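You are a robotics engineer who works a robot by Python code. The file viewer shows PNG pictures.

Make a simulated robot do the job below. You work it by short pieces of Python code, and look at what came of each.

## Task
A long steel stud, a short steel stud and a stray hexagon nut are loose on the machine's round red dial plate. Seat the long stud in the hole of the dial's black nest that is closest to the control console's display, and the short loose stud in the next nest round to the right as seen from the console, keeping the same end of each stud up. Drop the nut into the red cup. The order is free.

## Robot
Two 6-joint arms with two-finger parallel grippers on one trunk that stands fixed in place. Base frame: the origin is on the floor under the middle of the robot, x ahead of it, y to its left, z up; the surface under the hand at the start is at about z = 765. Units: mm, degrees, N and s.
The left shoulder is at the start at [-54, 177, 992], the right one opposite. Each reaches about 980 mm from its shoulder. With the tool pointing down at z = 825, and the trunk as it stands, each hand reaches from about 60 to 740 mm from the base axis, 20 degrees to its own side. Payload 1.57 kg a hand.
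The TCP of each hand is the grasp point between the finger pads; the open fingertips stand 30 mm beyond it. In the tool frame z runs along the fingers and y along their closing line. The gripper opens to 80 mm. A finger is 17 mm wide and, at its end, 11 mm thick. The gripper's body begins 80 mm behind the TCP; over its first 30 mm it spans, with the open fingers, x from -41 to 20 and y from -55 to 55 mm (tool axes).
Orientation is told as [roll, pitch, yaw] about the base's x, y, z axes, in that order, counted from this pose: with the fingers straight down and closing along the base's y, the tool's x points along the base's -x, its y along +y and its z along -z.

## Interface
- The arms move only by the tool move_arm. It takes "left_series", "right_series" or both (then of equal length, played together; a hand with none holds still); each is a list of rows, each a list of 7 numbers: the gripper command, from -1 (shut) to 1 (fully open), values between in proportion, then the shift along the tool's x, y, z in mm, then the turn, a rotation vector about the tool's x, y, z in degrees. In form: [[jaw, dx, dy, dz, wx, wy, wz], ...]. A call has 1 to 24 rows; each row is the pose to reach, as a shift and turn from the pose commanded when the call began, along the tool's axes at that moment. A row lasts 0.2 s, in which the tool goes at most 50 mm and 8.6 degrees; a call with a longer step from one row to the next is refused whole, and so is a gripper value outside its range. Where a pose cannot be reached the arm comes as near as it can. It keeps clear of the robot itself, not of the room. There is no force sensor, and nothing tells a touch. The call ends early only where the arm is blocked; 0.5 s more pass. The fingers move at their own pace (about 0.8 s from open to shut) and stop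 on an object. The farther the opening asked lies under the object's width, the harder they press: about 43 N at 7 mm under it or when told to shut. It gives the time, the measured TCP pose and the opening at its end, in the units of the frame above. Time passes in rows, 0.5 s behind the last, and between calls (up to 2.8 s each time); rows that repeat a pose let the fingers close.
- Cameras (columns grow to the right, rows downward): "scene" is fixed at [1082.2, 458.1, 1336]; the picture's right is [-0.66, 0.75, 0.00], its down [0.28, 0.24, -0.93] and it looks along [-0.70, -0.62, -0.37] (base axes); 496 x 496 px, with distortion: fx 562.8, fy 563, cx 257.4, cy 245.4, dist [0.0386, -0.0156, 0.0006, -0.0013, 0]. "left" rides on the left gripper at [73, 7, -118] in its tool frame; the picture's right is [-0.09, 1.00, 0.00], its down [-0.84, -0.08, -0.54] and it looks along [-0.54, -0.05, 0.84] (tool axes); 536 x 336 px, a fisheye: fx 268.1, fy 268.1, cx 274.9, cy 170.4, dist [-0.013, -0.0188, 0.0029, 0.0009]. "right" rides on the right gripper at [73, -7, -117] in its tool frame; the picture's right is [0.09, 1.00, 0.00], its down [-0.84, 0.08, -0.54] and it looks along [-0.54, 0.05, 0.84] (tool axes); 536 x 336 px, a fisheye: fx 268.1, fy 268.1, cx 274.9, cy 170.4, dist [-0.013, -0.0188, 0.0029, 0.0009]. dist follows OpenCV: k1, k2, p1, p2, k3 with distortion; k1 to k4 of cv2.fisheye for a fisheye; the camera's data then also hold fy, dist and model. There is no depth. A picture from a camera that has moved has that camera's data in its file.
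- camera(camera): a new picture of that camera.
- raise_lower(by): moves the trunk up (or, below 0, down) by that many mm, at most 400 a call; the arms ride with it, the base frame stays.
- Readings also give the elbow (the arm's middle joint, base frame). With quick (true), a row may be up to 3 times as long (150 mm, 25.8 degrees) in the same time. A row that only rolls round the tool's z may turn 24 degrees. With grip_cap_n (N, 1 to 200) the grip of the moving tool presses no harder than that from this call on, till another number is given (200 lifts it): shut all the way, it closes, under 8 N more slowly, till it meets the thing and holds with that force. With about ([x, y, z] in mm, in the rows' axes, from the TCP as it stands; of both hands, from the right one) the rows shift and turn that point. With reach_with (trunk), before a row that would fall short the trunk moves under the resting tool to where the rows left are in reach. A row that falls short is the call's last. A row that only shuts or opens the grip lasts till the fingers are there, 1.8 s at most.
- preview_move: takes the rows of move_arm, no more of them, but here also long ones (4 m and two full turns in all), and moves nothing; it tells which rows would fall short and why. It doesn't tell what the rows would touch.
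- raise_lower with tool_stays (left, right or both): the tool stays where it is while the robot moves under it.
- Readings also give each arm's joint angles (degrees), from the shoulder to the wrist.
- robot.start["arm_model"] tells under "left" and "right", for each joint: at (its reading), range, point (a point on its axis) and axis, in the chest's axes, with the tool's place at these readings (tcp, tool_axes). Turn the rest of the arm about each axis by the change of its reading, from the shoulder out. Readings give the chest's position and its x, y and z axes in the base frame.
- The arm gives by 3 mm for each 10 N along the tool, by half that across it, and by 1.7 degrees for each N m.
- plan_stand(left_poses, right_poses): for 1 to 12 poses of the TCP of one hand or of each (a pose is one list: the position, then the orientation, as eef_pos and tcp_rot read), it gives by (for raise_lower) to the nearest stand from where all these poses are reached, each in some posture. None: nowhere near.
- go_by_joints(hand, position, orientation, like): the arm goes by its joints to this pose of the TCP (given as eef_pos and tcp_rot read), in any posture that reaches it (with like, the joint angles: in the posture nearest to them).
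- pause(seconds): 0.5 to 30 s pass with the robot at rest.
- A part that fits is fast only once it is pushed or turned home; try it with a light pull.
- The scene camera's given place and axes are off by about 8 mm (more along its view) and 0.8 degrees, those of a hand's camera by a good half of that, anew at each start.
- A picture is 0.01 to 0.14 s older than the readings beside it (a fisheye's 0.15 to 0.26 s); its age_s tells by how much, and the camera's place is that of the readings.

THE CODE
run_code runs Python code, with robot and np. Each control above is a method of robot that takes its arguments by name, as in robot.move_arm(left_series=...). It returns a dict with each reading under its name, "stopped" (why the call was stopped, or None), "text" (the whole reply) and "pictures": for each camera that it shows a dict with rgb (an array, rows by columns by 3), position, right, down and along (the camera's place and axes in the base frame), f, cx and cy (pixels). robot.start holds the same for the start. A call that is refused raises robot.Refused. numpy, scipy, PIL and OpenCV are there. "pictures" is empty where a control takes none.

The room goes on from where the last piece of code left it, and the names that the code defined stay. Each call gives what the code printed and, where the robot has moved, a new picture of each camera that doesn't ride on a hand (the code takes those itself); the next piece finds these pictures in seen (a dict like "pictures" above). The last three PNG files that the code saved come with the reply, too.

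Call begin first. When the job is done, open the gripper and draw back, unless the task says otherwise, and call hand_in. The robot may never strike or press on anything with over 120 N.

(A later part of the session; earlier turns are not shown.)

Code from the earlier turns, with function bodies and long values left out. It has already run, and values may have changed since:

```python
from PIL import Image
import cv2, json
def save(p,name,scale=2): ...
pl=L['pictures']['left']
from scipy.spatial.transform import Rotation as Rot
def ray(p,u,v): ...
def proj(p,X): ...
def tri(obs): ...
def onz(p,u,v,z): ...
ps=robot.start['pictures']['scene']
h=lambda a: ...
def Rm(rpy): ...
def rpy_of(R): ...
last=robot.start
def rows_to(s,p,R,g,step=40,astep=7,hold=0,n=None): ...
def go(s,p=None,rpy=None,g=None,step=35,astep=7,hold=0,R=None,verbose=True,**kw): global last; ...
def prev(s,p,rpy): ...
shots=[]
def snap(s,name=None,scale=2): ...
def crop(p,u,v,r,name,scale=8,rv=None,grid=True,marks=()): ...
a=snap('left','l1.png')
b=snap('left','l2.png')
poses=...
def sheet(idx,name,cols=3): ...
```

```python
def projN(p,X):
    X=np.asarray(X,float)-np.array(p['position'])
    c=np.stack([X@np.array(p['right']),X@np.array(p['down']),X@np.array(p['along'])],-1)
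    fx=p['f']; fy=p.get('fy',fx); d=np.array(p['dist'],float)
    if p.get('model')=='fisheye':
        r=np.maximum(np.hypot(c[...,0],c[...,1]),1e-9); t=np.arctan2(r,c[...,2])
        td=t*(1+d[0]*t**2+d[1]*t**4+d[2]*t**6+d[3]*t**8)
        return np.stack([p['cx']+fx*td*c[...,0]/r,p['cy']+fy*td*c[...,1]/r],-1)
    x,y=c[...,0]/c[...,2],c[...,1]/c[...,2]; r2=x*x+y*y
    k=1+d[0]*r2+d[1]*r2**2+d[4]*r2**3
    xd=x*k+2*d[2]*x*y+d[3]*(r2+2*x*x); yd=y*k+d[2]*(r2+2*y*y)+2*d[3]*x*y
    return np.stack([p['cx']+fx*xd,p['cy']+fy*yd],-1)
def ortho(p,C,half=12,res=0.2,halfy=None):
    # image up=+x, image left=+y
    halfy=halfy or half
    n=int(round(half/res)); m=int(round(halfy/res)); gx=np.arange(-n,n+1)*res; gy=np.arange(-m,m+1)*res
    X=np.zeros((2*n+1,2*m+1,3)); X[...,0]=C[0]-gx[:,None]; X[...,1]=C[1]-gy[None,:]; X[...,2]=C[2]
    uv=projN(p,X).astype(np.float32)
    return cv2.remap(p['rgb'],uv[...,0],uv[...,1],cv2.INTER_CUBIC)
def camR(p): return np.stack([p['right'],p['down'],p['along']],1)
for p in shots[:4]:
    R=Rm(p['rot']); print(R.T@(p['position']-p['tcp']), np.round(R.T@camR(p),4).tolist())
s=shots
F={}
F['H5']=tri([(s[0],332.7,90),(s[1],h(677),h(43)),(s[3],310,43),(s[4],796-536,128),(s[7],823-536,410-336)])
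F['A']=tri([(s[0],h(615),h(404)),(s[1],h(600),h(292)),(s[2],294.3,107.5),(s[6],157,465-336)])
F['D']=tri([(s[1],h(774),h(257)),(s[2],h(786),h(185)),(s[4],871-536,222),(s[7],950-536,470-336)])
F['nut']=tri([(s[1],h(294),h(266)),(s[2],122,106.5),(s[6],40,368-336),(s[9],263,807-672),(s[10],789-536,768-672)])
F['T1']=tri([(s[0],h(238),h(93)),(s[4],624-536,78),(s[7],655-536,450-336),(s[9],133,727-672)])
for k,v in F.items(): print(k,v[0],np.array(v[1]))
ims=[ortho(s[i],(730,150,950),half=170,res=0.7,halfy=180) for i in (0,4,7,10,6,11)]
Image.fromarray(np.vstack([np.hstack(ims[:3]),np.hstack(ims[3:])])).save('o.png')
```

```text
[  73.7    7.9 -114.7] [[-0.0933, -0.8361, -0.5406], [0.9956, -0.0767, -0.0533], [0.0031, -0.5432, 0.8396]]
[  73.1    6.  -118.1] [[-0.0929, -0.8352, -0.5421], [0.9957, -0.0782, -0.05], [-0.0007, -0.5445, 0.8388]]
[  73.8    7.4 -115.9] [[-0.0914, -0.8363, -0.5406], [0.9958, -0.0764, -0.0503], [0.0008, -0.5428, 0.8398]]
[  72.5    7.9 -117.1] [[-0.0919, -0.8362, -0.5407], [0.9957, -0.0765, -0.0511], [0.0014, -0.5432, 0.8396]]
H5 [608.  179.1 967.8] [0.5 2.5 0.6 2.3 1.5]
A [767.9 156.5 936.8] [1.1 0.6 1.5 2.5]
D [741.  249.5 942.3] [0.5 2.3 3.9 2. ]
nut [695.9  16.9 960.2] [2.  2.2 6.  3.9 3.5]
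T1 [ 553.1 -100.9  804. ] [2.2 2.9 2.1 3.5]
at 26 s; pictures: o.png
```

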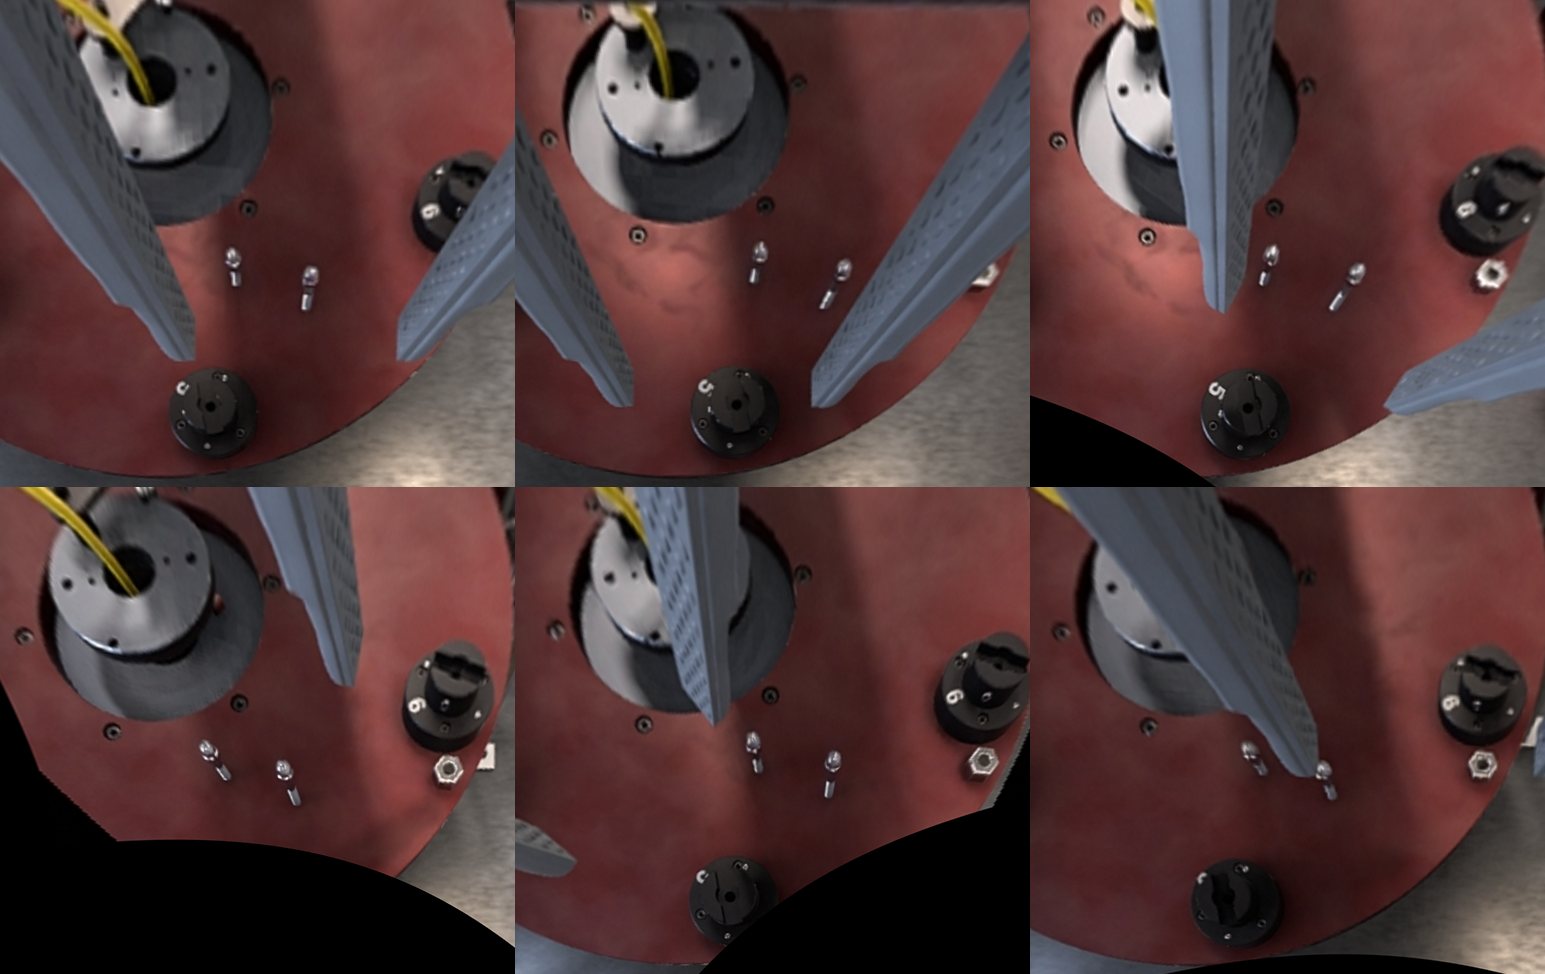

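```python
from scipy import ndimage as ndi
from scipy.optimize import least_squares
# mask of the gripper in the left image (open)
def gmask_open():
    m=np.zeros((336,536),np.uint8)
    polys=[[(190,130),(204,130),(210,158),(165,295),(80,300),(85,262),(105,255),(150,168),(175,150)],
           [(340,117),(365,117),(396,148),(450,246),(475,255),(475,300),(395,290),(340,145)],
           [(70,285),(270,295),(460,268),(490,336),(60,336)]]
    for q in polys: cv2.fillPoly(m,[np.array(q,np.int32)],1)
    return cv2.dilate(m,np.ones((5,5),np.uint8))
GM=gmask_open()
def visible(p,C,r):
    pts=np.array([[C[0]+r*np.cos(t),C[1]+r*np.sin(t),C[2]] for t in np.arange(8)*np.pi/4]+[list(C)])
    uv=projN(p,pts); H,W=p['rgb'].shape[:2]
    if (uv[:,0]<2).any() or (uv[:,0]>W-3).any() or (uv[:,1]<2).any() or (uv[:,1]>H-3).any(): return False
    if p['cam']=='left':
        m=p.get('mask',GM)
        if m[uv[:,1].round().astype(int),uv[:,0].round().astype(int)].any(): return False
        if (np.hypot(uv[:,0]-p['cx'],uv[:,1]-p['cy'])>275).any(): return False
    return True
def symcenter(p,C,r,search,res=0.25,chan=None):
    half=r+search+1
    o=ortho(p,C,half,res).astype(np.float32)
    g=o[...,0] if chan==0 else o.mean(2)
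    n=g.shape[0]//2; k=int(r/res); S=int(search/res)
    yy,xx=np.mgrid[-k:k+1,-k:k+1]; w=(np.hypot(xx,yy)<=k).astype(np.float32); w/=w.sum()
    sc=np.zeros((2*S+1,2*S+1))
    rr=np.round(np.hypot(xx,yy)).astype(int); msk=w>0; cnt=np.bincount(rr[msk])
    for i in range(-S,S+1):
        for j in range(-S,S+1):
            t=g[n+i-k:n+i+k+1,n+j-k:n+j+k+1][msk]; t=t-t.mean()
            prof=np.bincount(rr[msk],t)/cnt
            e=(prof**2*cnt).sum(); tot=(t*t).sum()+1e-6
            sc[i+S,j+S]=e/tot*np.sqrt(e/len(t))**0.5
    i,j=np.unravel_index(sc.argmax(),sc.shape)
    if min(i,j)==0 or max(i,j)==2*S: return None
    di=0.5*(sc[i-1,j]-sc[i+1,j])/(sc[i-1,j]-2*sc[i,j]+sc[i+1,j]); dj=0.5*(sc[i,j-1]-sc[i,j+1])/(sc[i,j-1]-2*sc[i,j]+sc[i,j+1])
    X=np.array([C[0]-(i-S+di)*res,C[1]-(j-S+dj)*res,C[2]])
    return X,projN(p,X),sc[i,j]
P=dict(A=[757,155,950],D=[735,244,950],E=[802,307,950],B=[842,132,950],Fs=[890,280,950],H5=[608,179,968],nut=[696,17,960],T1=[553,-101,804])
P={k:np.array(v,float) for k,v in P.items()}
RAD=dict(A=7,D=7,E=7,B=7,Fs=7,H5=5.5,nut=7,T1=10)
def measure(names,idx,search,cams=None,res=0.33,name='m.png'):
    out={}; rowsim=[]
    for k in names:
        row=[]
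        for i in idx:
            p=cams[i] if cams else shots[i]
            t=np.zeros((97,97,3),np.uint8)
            if visible(p,P[k],RAD[k]):
                m=symcenter(p,P[k],RAD[k],search if k[0]!='T' else search*1.6,res if k[0]!='T' else res*1.6,chan=0 if k in('A','B','C','D','E','Fs') else None)
                if m is not None:
                    out[(k,i)]=m[1]; t=ortho(p,m[0],12,0.25); t=np.clip(t.astype(float)/max(60,np.percentile(t,99))*255,0,255).astype(np.uint8); cv2.circle(t,(48,48),1,(0,255,0),-1)
            cv2.putText(t,f'{k} {i}',(2,11),cv2.FONT_HERSHEY_SIMPLEX,0.4,(255,255,0),1); row.append(t)
        rowsim.append(np.hstack(row))
    Image.fromarray(np.vstack(rowsim)).save(name)
    return out
OBS=measure(list(P),range(14),7)
```

```text
at 26 s; pictures: m.png
```

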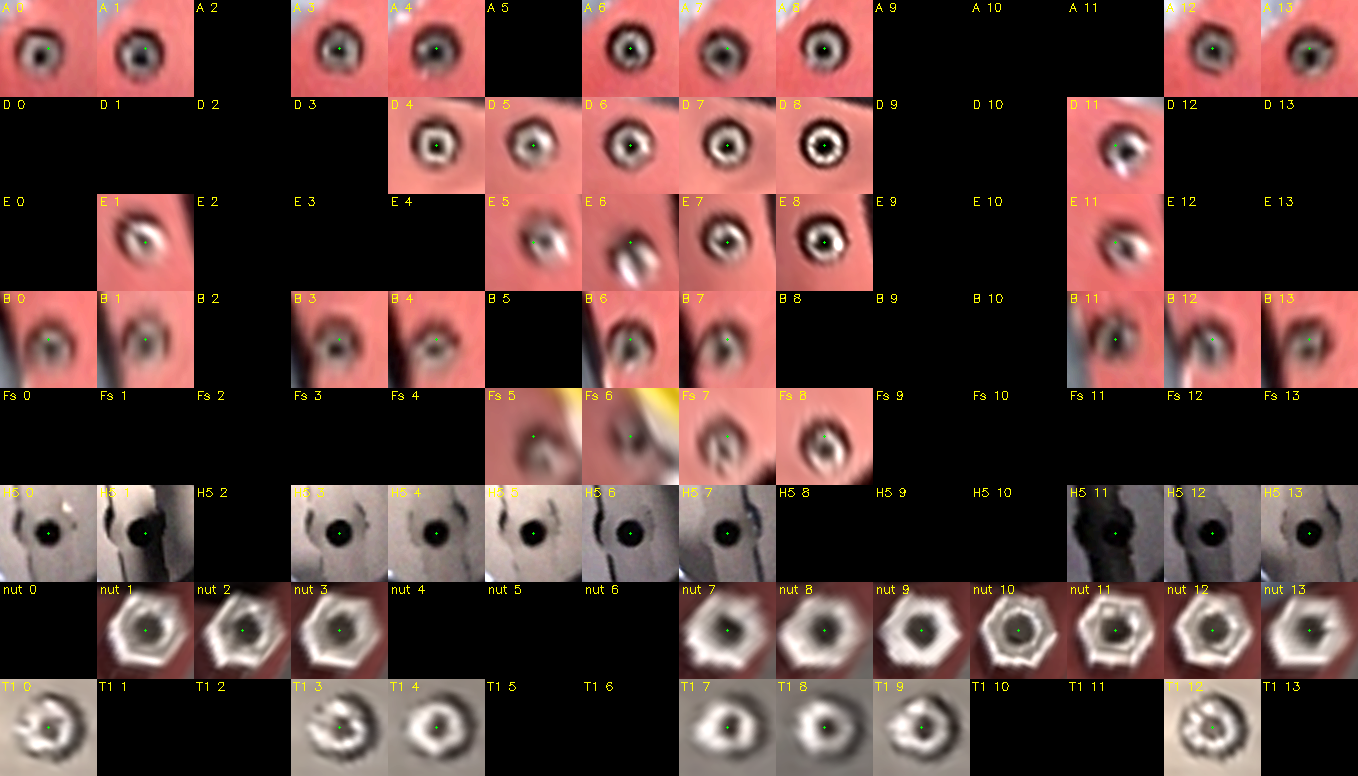

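```python
def redcenter(p,C,r=7.5,res=0.25):
    C=np.array(C,float)
    for it in range(6):
        o=ortho(p,C,r+2,res).astype(float); n=o.shape[0]//2
        yy,xx=np.mgrid[-n:n+1,-n:n+1]*res; rr=np.hypot(xx,yy)
        g=o[...,0]-0.5*(o[...,1]+o[...,2]); bg=np.median(g[(rr>r)&(rr<r+2)])
        w=np.clip((0.85-g/bg)/0.5,0,1)*(rr<r)
        if w.sum()<10: return None
        C[0]-=(w*yy).sum()/w.sum(); C[1]-=(w*xx).sum()/w.sum()
    return C,projN(p,C),w.sum()*res*res
def darkcenter(p,C,r=5,res=0.15):
    C=np.array(C,float)
    for it in range(5):
        o=ortho(p,C,r+1,res).astype(float).mean(2); n=o.shape[0]//2
        yy,xx=np.mgrid[-n:n+1,-n:n+1]*res; rr=np.hypot(xx,yy)
        bg=np.median(o[(rr>r-0.8)&(rr<r)]); lo=np.median(o[rr<1.5])
        w=np.clip(((bg-o)/(bg-lo+1e-6)-0.3)/0.4,0,1)*(rr<r-0.5)
        C[0]-=(w*yy).sum()/w.sum(); C[1]-=(w*xx).sum()/w.sum()
    return C,projN(p,C),2*np.sqrt(w.sum()*res*res/np.pi)
for (k,i) in list(OBS):
    if k in('A','B','D','E','Fs'):
        m=redcenter(shots[i],onz(shots[i],*OBS[(k,i)],950))
        if m is None or (k,i) in[('Fs',6),('Fs',5)]: del OBS[(k,i)]
        else: OBS[(k,i)]=m[1]
    if k=='H5':
        if i in(1,11): del OBS[(k,i)]; continue
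        m=darkcenter(shots[i],onz(shots[i],*OBS[(k,i)],968)); print(i,m[1]-OBS[(k,i)],m[2]); OBS[(k,i)]=m[1]
HE_t0=np.array([73.2,7.2,-117.]); HE_R0=Rot.from_matrix(np.mean([Rm(p['rot']).T@camR(p) for p in shots[:14]],0)).as_matrix()
print(np.mean([Rm(p['rot']).T@(p['position']-p['tcp']) for p in shots[:14]],0))
def mkcam(p,pos,Rc):
    q=dict(p); q['position']=pos; q['right'],q['down'],q['along']=Rc[:,0],Rc[:,1],Rc[:,2]; return q
def toolcam(p,tp,tR,he):
    return mkcam(p,tp+tR@(HE_t0+he[:3]),tR@Rot.from_rotvec(he[3:6],degrees=True).as_matrix()@HE_R0)
def BA(OBS,P,idx,sp=0.5,sr=0.15,spx=0.3,W={},base='cmd',verbose=True):
    names=sorted({k for k,i in OBS if i in idx}); 
    def tool0(i):
        p=shots[i]
        if base=='cmd': return p['cmdp'],p['cmdR']
        tR=camR(p)@HE_R0.T; tR=Rot.from_matrix(tR).as_matrix()
        return p['position']-tR@HE_t0,tR
    T0={i:tool0(i) for i in idx}
    x0=np.concatenate([np.zeros(6),np.zeros(6*len(idx))]+[P[k] for k in names])
    byi={i:[k for k in names if (k,i) in OBS] for i in idx}
    def unpack(x):
        he=x[:6]; d=x[6:6+6*len(idx)].reshape(-1,6); pts=dict(zip(names,x[6+6*len(idx):].reshape(-1,3)))
        cams={i:toolcam(shots[i],T0[i][0]+d[n,:3],Rot.from_rotvec(d[n,3:],degrees=True).as_matrix()@T0[i][1],he) for n,i in enumerate(idx)}
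        return he,d,pts,cams
    def res(x):
        he,d,pts,cams=unpack(x); r=[he[:3]/5,he[3:]/0.6,(d[:,:3]/sp).ravel(),(d[:,3:]/sr).ravel()]
        for i in idx:
            if byi[i]: r.append(((projN(cams[i],np.array([pts[k] for k in byi[i]]))-np.array([OBS[(k,i)] for k in byi[i]]))/spx*np.array([W.get(k,1) for k in byi[i]])[:,None]).ravel())
        return np.concatenate(r)
    so=least_squares(res,x0,loss='soft_l1',f_scale=2)
    he,d,pts,cams=unpack(so.x); cov=np.linalg.inv(so.jac.T@so.jac); sd=np.sqrt(np.diag(cov))
    if verbose:
        with np.printoptions(precision=2):
            print('cost',so.cost,'he',he,'sd',sd[:6]); print('pose dev rms',np.sqrt((d**2).mean(0)))
            for n,k in enumerate(names):
                e=np.array([projN(cams[i],pts[k])-OBS[(k,i)] for i in idx if (k,i) in OBS]); print(k,pts[k],len(e),'rms',np.sqrt((e**2).mean()).round(2),'sd',sd[6+6*len(idx)+3*n:][:3])
    return he,d,pts,cams
he,d,pts,cams=BA(OBS,P,list(range(14)),base='cmd')
he2,d2,pts2,cams2=BA(OBS,P,list(range(14)),base='read')
```

```text
0 [0. 0.] 6.435268416869144
3 [-0.  0.] 6.77331433757017
4 [-0.  0.] 6.668309568061344
5 [-0.1  0. ] 6.616991372831165
6 [0. 0.] 6.87195961797486
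7 [-0.1  0.1] 6.9636830613159235
12 [ 0.1 -0. ] 6.7518468179160624
13 [-0.1  0. ] 6.880314471991477
[  73.4    7.2 -116.8]
cost 20.970845792852568 he [-5.8   0.19  8.41 -0.04  0.03 -0.22] sd [0.7  0.6  1.06 0.14 0.14 0.17]
pose dev rms [0.28 0.26 0.27 0.07 0.09 0.07]
A [756.14 157.23 948.43] 9 rms 0.1 sd [1.04 0.66 1.35]
B [837.65 137.14 948.63] 9 rms 0.18 sd [1.6  0.86 1.47]
D [735.33 243.81 949.18] 6 rms 0.09 sd [1.11 0.78 1.5 ]
E [801.89 305.79 947.57] 6 rms 0.07 sd [1.94 1.34 1.8 ]
Fs [894.9  281.3  943.18] 2 rms 0.06 sd [60.3  13.08 34.58]
H5 [612.   178.52 969.04] 8 rms 0.07 sd [0.47 0.46 1.27]
T1 [ 561.21 -102.07  796.64] 7 rms 0.1 sd [0.95 2.21 3.1 ]
nut [704.44  17.52 957.09] 10 rms 0.13 sd [0.77 0.73 1.2 ]
cost 25.084635974032793 he [-5.81  0.26  8.43 -0.11 -0.11 -0.2 ] sd [0.72 0.61 1.06 0.14 0.14 0.17]
pose dev rms [0.33 0.44 0.37 0.07 0.05 0.06]
A [754.47 157.33 949.49] 9 rms 0.11 sd [1.05 0.68 1.35]
B [835.4  137.32 949.91] 9 rms 0.17 sd [1.6  0.88 1.47]
D [733.8  243.32 950.31] 6 rms 0.08 sd [1.12 0.81 1.5 ]
E [799.55 304.72 949.15] 6 rms 0.09 sd [1.94 1.36 1.79]
Fs [883.5  278.65 949.56] 2 rms 0.05 sd [50.44 10.96 28.85]
H5 [611.29 178.52 969.73] 8 rms 0.06 sd [0.5  0.47 1.27]
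T1 [561.05 -98.63 800.03] 7 rms 0.09 sd [0.97 2.2  3.1 ]
nut [703.34  18.25 957.54] 10 rms 0.16 sd [0.79 0.74 1.22]
at 26 s; pictures: none, as the robot has not moved
```

```python
P.update(pts)
HE=he.copy()
def cam_of(p): return toolcam(p,p['cmdp'],p['cmdR'],HE)
go('left',(670,130,1050),[0,-35,0])
go('left',(700,120,1025),[0,-55,0])
go('left',(715,120,1014),[0,-60,0],step=10); robot.pause(seconds=0.5)
a=snap('left','l1.png')
print(last['left_joint angles'])
```

```text
left at [671.0, 130.5, 1049.1] [-0.2, -35.0, 0.1] w 80.0 cmd [ 670.  130. 1050.] t 27.2
left at [699.0, 119.4, 1024.7] [-0.3, -55.0, 0.3] w 80.0 cmd [ 700.  120. 1025.] t 28.3
left at [714.2, 119.5, 1013.8] [-0.1, -59.7, -0.1] w 80.0 cmd [ 715.  120. 1014.] t 29.2
shot 14 left
[-5.9, 26.6, 0.0, 107.3, -14.0, 22.8, 15.2]
at 30 s; pictures: scene, l1.png
```

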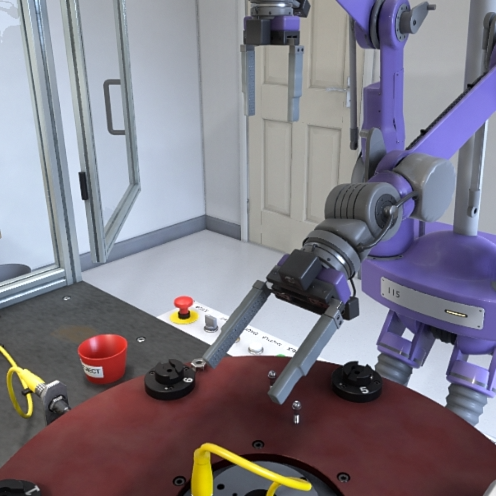

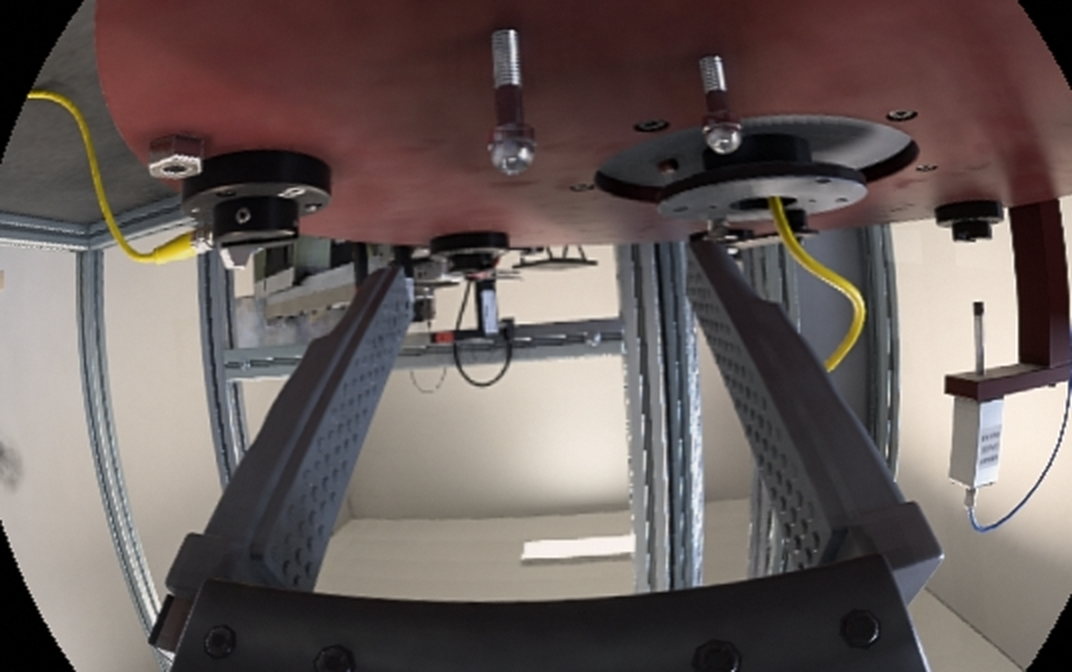

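```python
def vert(p,C,hw=10,z0=-4,z1=38,res=0.07,gain=1.5,grid=True):
    # vertical plane through C facing the camera; columns: to the viewer's right
    C=np.array(C,float); f=C-p['position']; f[2]=0; f/=np.linalg.norm(f); r=np.array([f[1],-f[0],0])
    u=np.arange(-hw,hw+1e-6,res); z=np.arange(z1,z0-1e-6,-res)
    X=C+u[None,:,None]*r+z[:,None,None]*np.array([0,0,1.])
    uv=projN(p,X).astype(np.float32); o=cv2.remap(p['rgb'],uv[...,0],uv[...,1],cv2.INTER_CUBIC)
    o=(255*np.clip(o/255.,0,1)**(1/gain)).astype(np.uint8)
    if grid:
        for zz in range(int(np.ceil(z0)),int(z1)+1):
            Y=int(round((z1-zz)/res)); cv2.line(o,(0,Y),(10 if zz%5==0 else 4,Y),(0,255,0),1)
            if zz%5==0: cv2.putText(o,str(zz),(12,Y+4),cv2.FONT_HERSHEY_SIMPLEX,0.4,(0,255,0),1)
        for uu in range(-int(hw),int(hw)+1):
            Xp=int(round((uu+hw)/res)); cv2.line(o,(Xp,0),(Xp,10 if uu%5==0 else 4),(0,255,0),1); cv2.line(o,(Xp,o.shape[0]-1),(Xp,o.shape[0]-(10 if uu%5==0 else 4)),(0,255,0),1)
        o[::8,int(round(hw/res))]=(0,255,255)
    return o
cams[14]=cam_of(shots[14])
LB=tri([(cams[14],253,17),(cams[2],235,64.5),(cams[1],250.3,99.5),(cams[0],268,158),(cams[8],1381-1072,440-336),(cams[6],144,394-336),(cams[10],915-536,712-672)])
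SB=tri([(cams[14],355,30),(cams[2],305,73.5),(cams[1],309.3,110),(cams[0],314.5,167.5),(cams[8],1434-1072,413-336),(cams[6],185,434-336),(cams[10],974-536,723-672)])
print(LB,SB)
LS=np.r_[LB[0][:2],948.7]; SS=np.r_[SB[0][:2],948.7]
Image.fromarray(np.hstack([vert(cams[i],LS,hw=9) for i in (14,2,6,8,10,9)])).save('v1.png')
Image.fromarray(np.hstack([vert(cams[i],SS,hw=9) for i in (14,2,6,8,10,9)])).save('v2.png')
```

```text
(array([687.3, 118.2, 950.8]), [0.24603084655433963, 1.0637997560114867, 0.9414327199972646, 0.07523190931407685, 0.7454755371041284, 0.5969541694148314, 0.8757492428864605]) (array([703. , 165.1, 952.2]), [0.6611249968008245, 0.9277121893770345, 0.6974742340871525, 0.38301382564318, 0.35593261399253356, 0.8758329279850623, 2.532032292661684])
at 30 s; pictures: v1.png, v2.png
```

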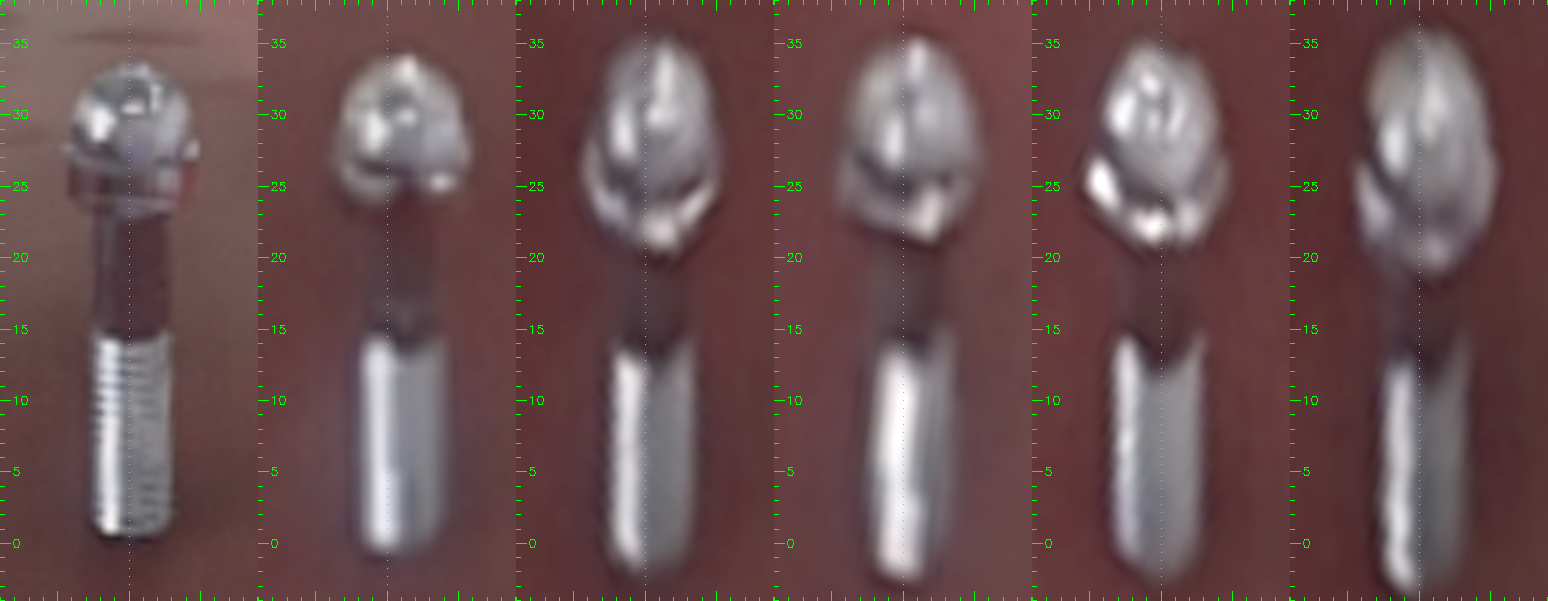

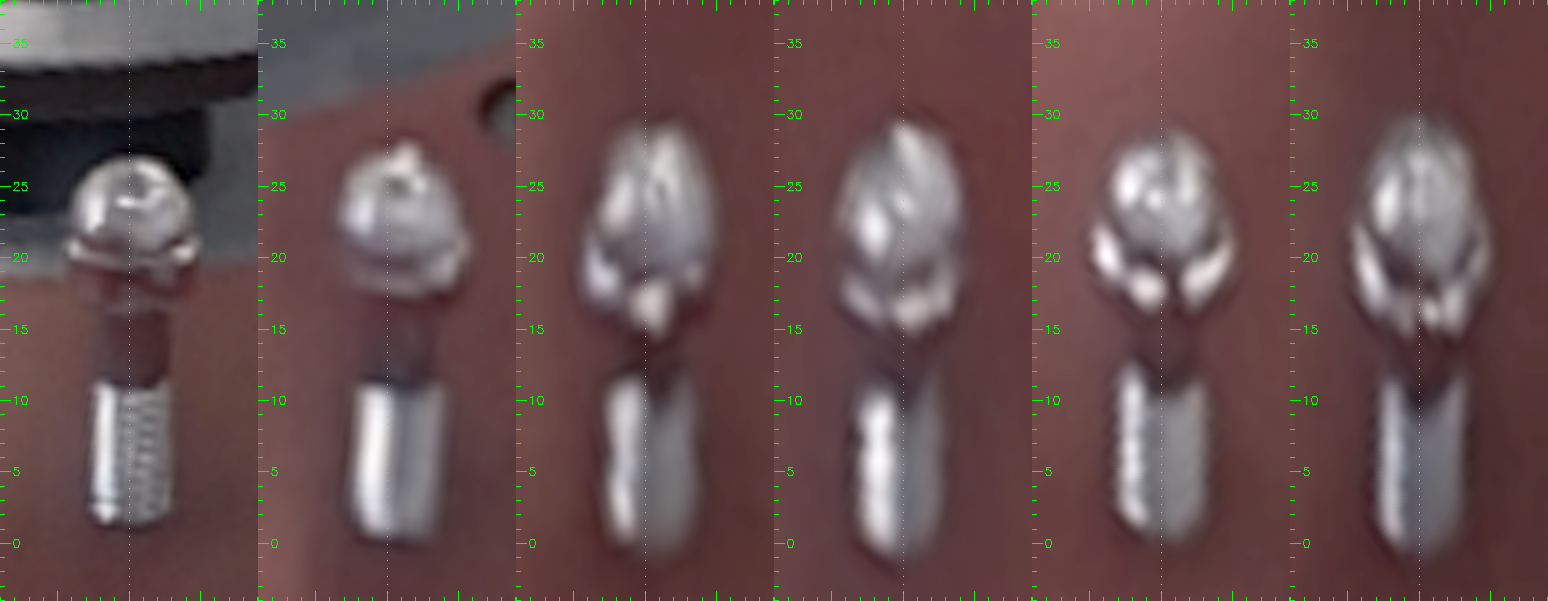

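```python
go('left',(700,115,1040),[0,-50,0],step=15)
go('left',(680,70,1050),[0,-30,0])
def reach(s,p,R):
    rr=robot.preview_move(**{s+'_series':[[float(x) for x in q] for q in rows_to(s,p,R,1.0,n=3)]}); return rr['text']
def Rz(a): return Rot.from_euler('z',a,degrees=True).as_matrix()
for yaw in (0,-11,-23):
    for pitch in (-20,-25,-30,-35):
        R=Rm([0,pitch,yaw])
        o=[]
        for z in (990,1020):
            p=np.array([742,17,z])-26*R[:,2]
            t=reach('left',p,R); o.append('ok' if 'every' in t else t[27:110])
        print(yaw,pitch,o)
for roll in (-150,-90,90,150):
    print(roll,reach('left',(710,17,1040),Rm([0,-30,-10])@Rz(roll)))
```

```text
left at [698.4, 115.0, 1039.2] [0.1, -50.1, -0.2] w 80.0 cmd [ 700.  115. 1040.] t 30.6
left at [678.4, 69.9, 1050.1] [-0.2, -29.9, 0.0] w 80.0 cmd [ 680.   70. 1050.] t 31.7
0 -20 [' row 3 (row 3: the arm is stretched; short by 15.0 mm and 2.0 degrees; the last pos', ' row 3 (row 3: the arm is stretched; short by 22.0 mm and 3.0 degrees; the last pos']
0 -25 ['ok', ' row 3 (row 3: the arm is stretched; short by 5.0 mm and 0.0 degrees; the last pose']
0 -30 ['ok', 'ok']
0 -35 ['ok', 'ok']
-11 -20 [' row 3 (row 3: the arm is stretched; short by 13.0 mm and 2.0 degrees; the last pos', ' row 3 (row 3: the arm is stretched; short by 20.0 mm and 4.0 degrees; the last pos']
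-11 -25 ['ok', ' row 3 (row 3: the arm is stretched; short by 3.0 mm and 1.0 degrees; the last pose']
-11 -30 ['ok', 'ok']
-11 -35 ['ok', 'ok']
-23 -20 [' row 3 (row 3: the arm is stretched; short by 14.0 mm and 4.0 degrees; the last pos', ' row 3 (row 3: the arm is stretched; short by 20.0 mm and 7.0 degrees; the last pos']
-23 -25 ['ok', ' row 3 (row 3: the arm is stretched; short by 5.0 mm and 1.0 degrees; the last pose']
-23 -30 ['ok', 'ok']
-23 -35 ['ok', 'ok']
-150 every row is in reach
-90 every row is in reach
90 every row is in reach
150 every row is in reach
at 32 s; pictures: scene
```

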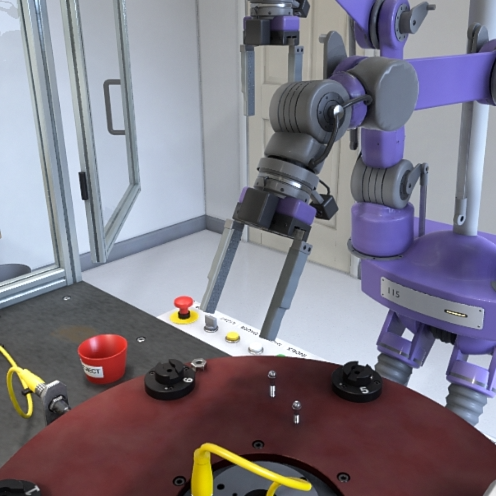

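```python
B0=Rm([0,-30,-10])
for p,roll in [((735,25,1045),0),((735,20,1050),60),((730,10,1050),100),((725,17,1048),145)]:
    t=reach('left',p,B0@Rz(roll))
    if 'every' not in t: print(p,roll,t); continue
    go('left',p,R=B0@Rz(roll)); robot.pause(seconds=0.5); snap('left')
sheet(range(15,len(shots)),'sheet.png',cols=2)
```

```text
left at [734.5, 24.5, 1044.0] [0.2, -30.2, -10.0] w 80.0 cmd [ 735.   25. 1045.] t 32.9
shot 15 left
left at [734.6, 20.0, 1048.9] [26.8, -14.5, -73.7] w 80.0 cmd [ 735.   20. 1050.] t 35.5
shot 16 left
left at [729.1, 10.6, 1049.3] [29.9, 4.9, -109.0] w 80.0 cmd [ 730.   10. 1050.] t 37.6
shot 17 left
left at [725.2, 18.0, 1046.5] [18.2, 24.0, -151.2] w 80.0 cmd [ 725.   17. 1048.] t 40.0
shot 18 left
at 40 s; pictures: scene, sheet.png
```

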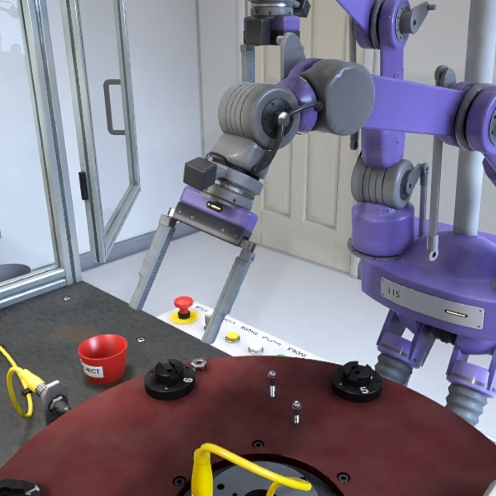

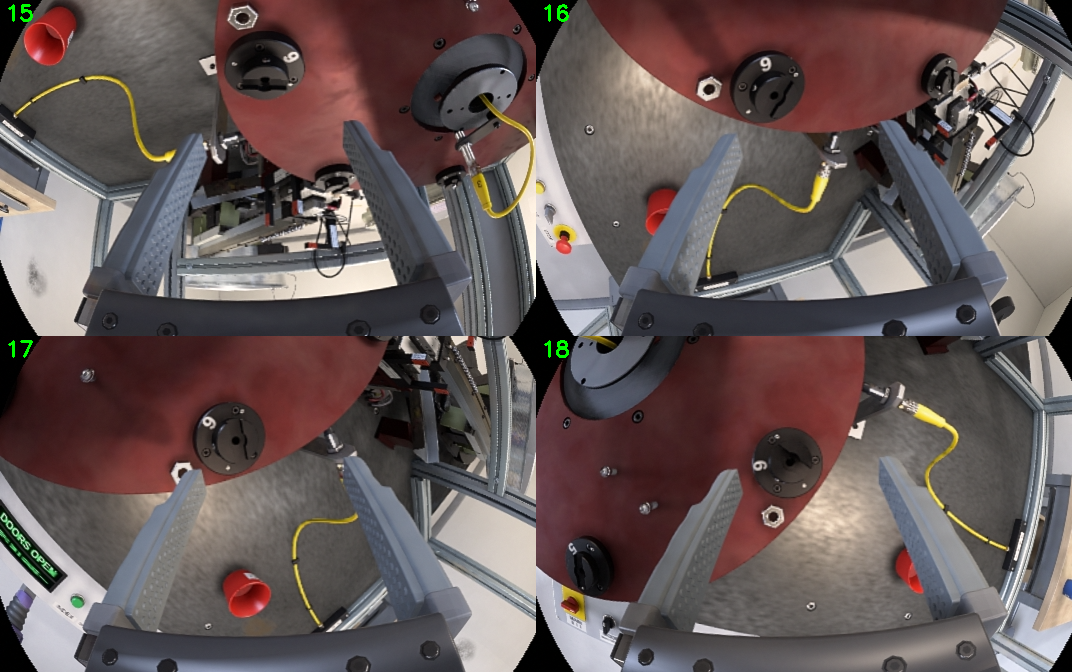

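```python
go('left',(700,40,1060),R=B0@Rz(70))
go('left',(670,100,1060),[0,-30,0])
for i in range(15,19): cams[i]=cam_of(shots[i])
H6,e=tri([(cams[16],771-536,95),(cams[17],236,440-336),(cams[18],790-536,462-336)]); print(H6,e)
P['H6']=H6
def bright(o,g=2.0): return (255*np.clip(o/255.,0,1)**(1/g)).astype(np.uint8)
r1=np.hstack([bright(ortho(cams[i],H6,32,0.17)) for i in (15,16,17,18)])
r2=np.hstack([bright(ortho(cams[i],P['H5'],32,0.17)) for i in (3,4,5,7)])
Image.fromarray(np.vstack([r1,r2])).save('o.png')
```

```text
left at [699.8, 40.3, 1059.0] [28.7, -9.9, -82.5] w 80.0 cmd [ 700.   40. 1060.] t 43.0
left at [670.3, 99.8, 1058.9] [0.1, -30.2, 0.0] w 80.0 cmd [ 670.  100. 1060.] t 46.0
[749.5  17.4 966. ] [1.3188392994392928, 0.9167699318917989, 0.7415801533612512]
at 46 s; pictures: scene, o.png
```

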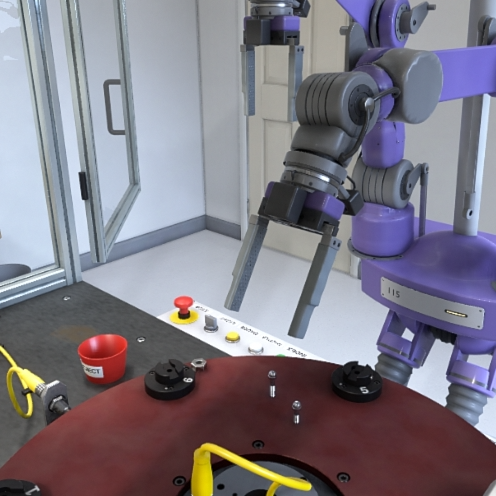

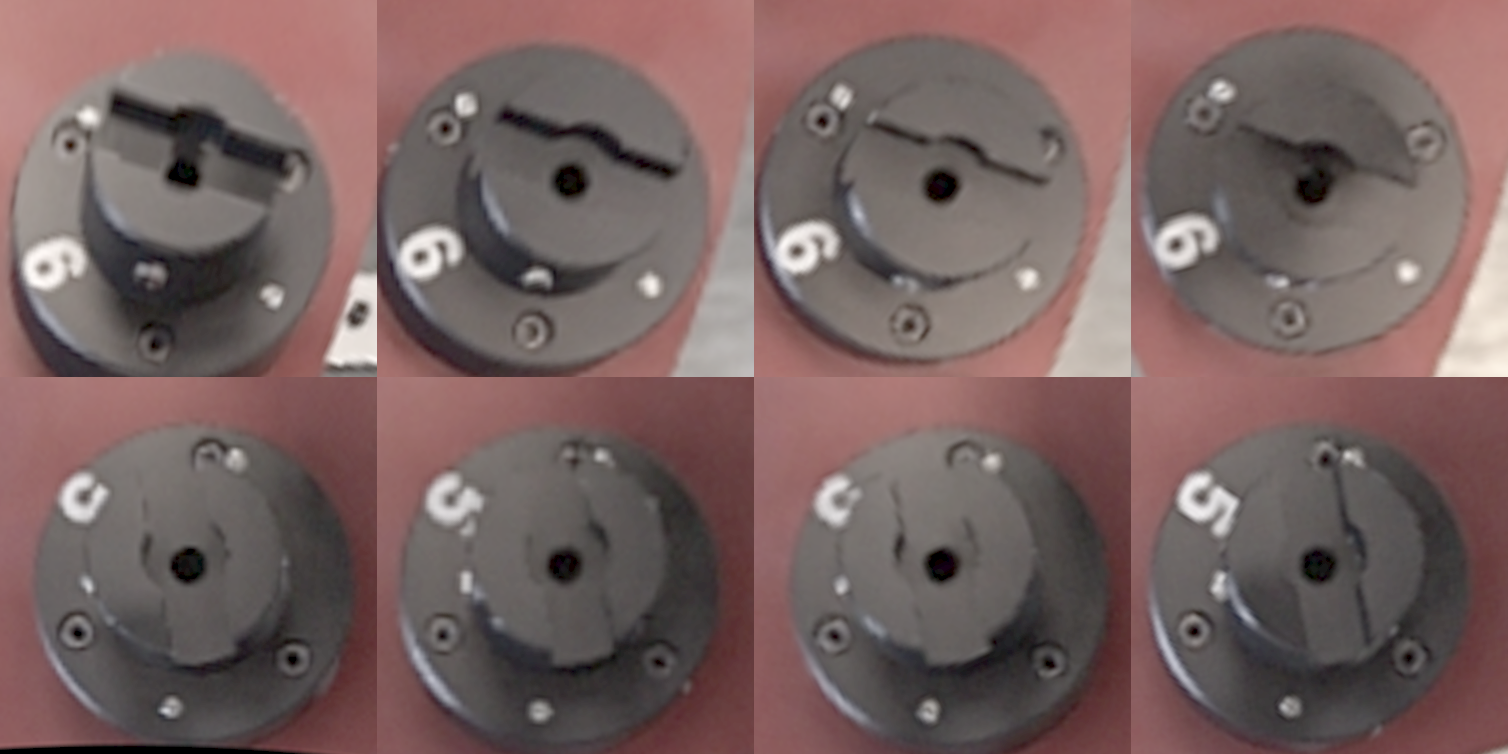

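```python
def o2uv(p,C,c,r,n=188,res=0.17): return projN(p,np.array([C[0]+(n-r)*res,C[1]+(n-c)*res,C[2]]))
n6={'s6a':[(155,343),(156,330),(156,323),(157,317)],'s6b':[(70,145),(68,127),(68,119),(73,113)],'s6c':[None,None,(294,147),(293,141)],'d6a':[(272,297),(273,285),(273,278),(276,271)],'d6b':[(89,116),(89,104),(87,96),(90,90)]}
n5={'s5a':[(77,256),(66,258),(80,258),(64,254)],'s5b':[(293,283),(283,285),(294,285),(277,281)],'s5c':[(210,79),(197,79),(212,80),(194,80)],'d5a':[(171,331),(163,334),(175,334),(159,329)],'d5b':[(236,84),(225,80),(237,84),(222,80)]}
for nn,idx,C in((n6,(15,16,17,18),H6),(n5,(3,4,5,7),P['H5'])):
    for k,l in nn.items():
        o=[]
        for i,q in zip(idx,l):
            if q: OBS[(k,i)]=o2uv(cams[i],C,*q); o.append((cams[i],*OBS[(k,i)]))
        P[k]=tri(o)[0]; RAD[k]=4 if k[0]=='s' else 3.2
for i in(16,17):
    OBS[('H6',i)]=darkcenter(cams[i],H6,r=4.6)[1]; print(darkcenter(cams[i],H6,r=4.6))
OBS[('H6',18)]=o2uv(cams[18],H6,1313-1131,186)
RAD['H6']=5
P['T2']=tri([(cams[0],h(87),h(157)),(cams[4],563-536,105),(cams[9],96,803-672),(cams[10],574-536,717-672)])[0]; RAD['T2']=10
OBS.update(measure(['nut','T1','T2'],range(15,19),4,cams,name='m0.png'))
OBS.update(measure(['T2'],range(15),4,cams,name='m0.png'))
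def meas_dial(idx):
    for i in idx:
        for k in('A','B','D','E'):
            if visible(cams[i],P[k],7):
                m=redcenter(cams[i],P[k])
                if m is not None and np.linalg.norm(m[0]-P[k])<4 and 60<m[2]<160: OBS[(k,i)]=m[1]
meas_dial(range(19))
for i in range(19): OBS.pop(('Fs',i),None)
he,d,pts,cams=BA(OBS,P,list(range(19)),sp=0.6,W={'nut':0.6,'T1':.6,'T2':.6}); P.update(pts)
with np.printoptions(precision=2): print(d)
```

```text
(array([750.8,  16.6, 966. ]), array([237.9,  95.1]), np.float64(6.513669350044065))
(array([750. ,  17.6, 966. ]), array([235.5, 104.2]), np.float64(6.430527404369461))
code12:8: RuntimeWarning: divide by zero encountered in divide
  w=np.clip((0.85-g/bg)/0.5,0,1)*(rr<r)
code12:8: RuntimeWarning: invalid value encountered in divide
  w=np.clip((0.85-g/bg)/0.5,0,1)*(rr<r)
cost 48.241931817890105 he [-5.61  0.37  8.72 -0.02 -0.06 -0.19] sd [0.49 0.42 0.7  0.09 0.11 0.12]
pose dev rms [0.31 0.3  0.33 0.08 0.08 0.07]
A [754.56 157.31 949.99] 15 rms 0.14 sd [0.55 0.41 0.88]
B [836.59 137.44 949.51] 12 rms 0.29 sd [1.01 0.5  1.02]
D [734.66 243.37 950.  ] 11 rms 0.1 sd [0.59 0.62 0.96]
E [800.03 304.43 949.31] 8 rms 0.13 sd [1.19 1.04 1.2 ]
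H5 [611.82 178.52 969.62] 8 rms 0.09 sd [0.43 0.38 1.05]
H6 [749.24  18.84 969.53] 3 rms 0.12 sd [0.63 0.42 1.25]
T1 [ 561.29 -100.17  798.82] 9 rms 0.15 sd [0.64 1.39 2.15]
T2 [ 561.55 -302.07  796.13] 9 rms 0.24 sd [0.95 3.99 3.37]
d5a [589.56 182.31 961.88] 4 rms 0.19 sd [0.48 0.42 1.42]
d5b [633.81 171.1  961.75] 4 rms 0.24 sd [0.65 0.38 1.38]
d6a [735.08   1.22 961.58] 4 rms 0.06 sd [0.58 0.42 1.12]
d6b [766.49  33.49 962.03] 4 rms 0.12 sd [0.67 0.34 1.1 ]
nut [704.04  17.94 957.66] 13 rms 0.18 sd [0.49 0.35 0.94]
s5a [603.05 199.16 961.52] 4 rms 0.09 sd [0.53 0.46 1.39]
s5b [598.4  161.03 960.94] 4 rms 0.14 sd [0.5  0.39 1.43]
s5c [634.88 175.78 960.58] 4 rms 0.26 sd [0.68 0.39 1.44]
s6a [727.16  21.71 961.57] 4 rms 0.12 sd [0.54 0.35 1.1 ]
s6b [762.94  36.55 960.6 ] 4 rms 0.13 sd [0.66 0.33 1.11]
s6c [757.27  -1.32 963.9 ] 2 rms 0.16 sd [0.74 0.72 2.02]
[[-0.55 -0.18 -0.44 -0.01  0.15  0.06]
 [-0.42  0.5   0.06 -0.04  0.01  0.11]
 [-0.41 -0.23  0.42 -0.07  0.01  0.04]
 [ 0.44 -0.    0.4  -0.09 -0.1  -0.06]
 [-0.14 -0.36 -0.7   0.03 -0.   -0.12]
 [ 0.27 -0.21  0.38  0.03 -0.08 -0.12]
 [-0.02  0.26 -0.12  0.11  0.08 -0.02]
 [-0.08 -0.35 -0.35  0.13  0.04  0.06]
 [ 0.02  0.01 -0.04  0.08  0.04 -0.09]
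 [ 0.2   0.55 -0.13 -0.06  0.14  0.09]
 [ 0.7  -0.37 -0.06 -0.16 -0.03 -0.04]
 [-0.17  0.22  0.02  0.08  0.01  0.04]
 [ 0.23  0.33  0.52  0.05 -0.16 -0.05]
 [-0.22  0.18 -0.06 -0.07  0.05 -0.11]
 [-0.14 -0.28 -0.14 -0.02  0.02  0.  ]
 [ 0.36 -0.38  0.37  0.01 -0.08  0.01]
 [ 0.15  0.39 -0.34  0.1  -0.1   0.06]
 [ 0.07  0.08 -0.16  0.01 -0.01  0.  ]
 [-0.24 -0.1   0.37 -0.03  0.08  0.02]]
at 46 s; pictures: m0.png
```

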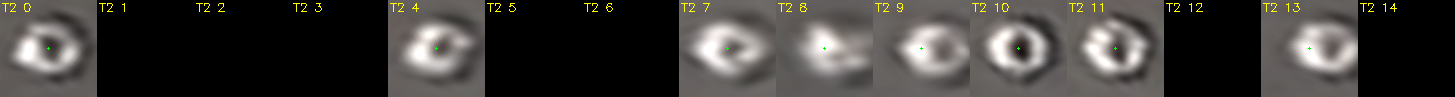

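```python
HE=he.copy(); ZD=949.8
def lateral(p,C,z0,z1,hw=7,res=0.1):
    C=np.array(C,float); f=C-p['position']; f[2]=0; f/=np.linalg.norm(f); r=np.array([f[1],-f[0],0])
    u=np.arange(-hw,hw+1e-6,res); z=np.arange(z0,z1,res)
    X=C+u[None,:,None]*r+z[:,None,None]*np.array([0,0,1.])
    uv=projN(p,X).astype(np.float32); o=cv2.remap(p['rgb'],uv[...,0],uv[...,1],cv2.INTER_CUBIC).astype(float).mean(0)
    g=o[:,0]-0.5*(o[:,1]+o[:,2]); bg=np.interp(u,[-hw+0.5,hw-0.5],[g[:10].mean(),g[-10:].mean()])
    w=np.clip((1-g/bg-0.25)/0.5,0,1)
    return (w*u).sum()/w.sum(),w.sum()*res,r,np.linalg.norm(C-p['position'])
def fitstud(C,z0,z1,idx):
    C=np.array(C,float)
    for it in range(2):
        A=[];b=[];I=[]
        for i in idx:
            p=cams[i]
            if not(visible(p,C+[0,0,z0],6) and visible(p,C+[0,0,z1],6)): continue
            el=np.degrees(np.arctan2(p['position'][2]-C[2],np.linalg.norm((p['position']-C)[:2])))
            if el>62: continue
            c,w,r,dist=lateral(p,C,z0,z1); A.append(r[:2]*200/dist); b.append(c*200/dist); I.append((i,round(c,2),round(w,1)))
        A=np.array(A);b=np.array(b); x=np.linalg.lstsq(A,b,rcond=None)[0]; C[:2]+=x
    print(I,'sd',(np.sqrt(np.diag(np.linalg.inv(A.T@A)))*np.std(b-A@x)).round(2).tolist())
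    return C
LS=fitstud([LS[0],LS[1],ZD],3,10,range(19)); SS=fitstud([SS[0],SS[1],ZD],2,8,range(19))
print(LS.round(2).tolist(),SS.round(2).tolist())
Image.fromarray(np.hstack([vert(cams[i],C,hw=9,res=0.06) for C in (LS,SS) for i in (14,2)])).save('v1.png')
go('left',g=-1,hold=1); robot.pause(seconds=0.5); a=snap('left')
def toolpt(p,t): 
    c=toolcam(p,np.zeros(3),np.eye(3),HE); return projN(c,np.array(t,float))
mk=[toolpt(a,[x,y,z]) for x in(-8.5,8.5) for y in(-11,0,11) for z in (30,)]+[toolpt(a,[8.5,0,z]) for z in (0,10,20)]
c1=crop(a,275,150,60,None,scale=6,rv=45,marks=mk)
mk=[toolpt(a,[x,y,30]) for x in(-8.5,8.5) for y in(-51,-40,40,51)]
c2=crop(shots[4],195,150,30,None,scale=6,rv=45,marks=mk); c3=crop(shots[4],355,150,30,None,scale=6,rv=45,marks=mk)
Image.fromarray(np.hstack([c2,c1,c3])).save('c1.png')
```

```text
[(0, np.float64(0.02), np.float64(6.4)), (1, np.float64(0.54), np.float64(5.8)), (2, np.float64(0.23), np.float64(7.1)), (3, np.float64(0.19), np.float64(6.4)), (4, np.float64(0.11), np.float64(6.4)), (5, np.float64(-0.25), np.float64(6.3)), (6, np.float64(-0.16), np.float64(6.4)), (7, np.float64(-0.07), np.float64(6.1)), (8, np.float64(-0.08), np.float64(6.3)), (9, np.float64(-0.16), np.float64(5.9)), (10, np.float64(-0.05), np.float64(6.4)), (12, np.float64(0.2), np.float64(6.4)), (13, np.float64(0.12), np.float64(6.1)), (14, np.float64(-0.13), np.float64(5.7))] sd [0.21, 0.07]
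[(0, np.float64(-0.14), np.float64(6.3)), (1, np.float64(0.25), np.float64(6.3)), (2, np.float64(0.18), np.float64(6.7)), (3, np.float64(0.19), np.float64(6.6)), (4, np.float64(-0.28), np.float64(6.7)), (6, np.float64(-0.01), np.float64(6.3)), (7, np.float64(-0.1), np.float64(6.4)), (8, np.float64(-0.1), np.float64(6.1)), (9, np.float64(-0.11), np.float64(6.6)), (10, np.float64(-0.1), np.float64(6.4)), (12, np.float64(0.41), np.float64(6.4)), (13, np.float64(0.33), np.float64(6.4)), (14, np.float64(-0.1), np.float64(5.8)), (18, np.float64(-0.02), np.float64(4.9))] sd [0.14, 0.05]
[686.59, 117.93, 949.8] [703.7, 165.03, 949.8]
left at [670.1, 99.9, 1058.9] [0.1, -30.2, 0.0] w 0.0 cmd [ 670.  100. 1060.] t 47.3
shot 19 left
at 48 s; pictures: scene, v1.png, c1.png
```

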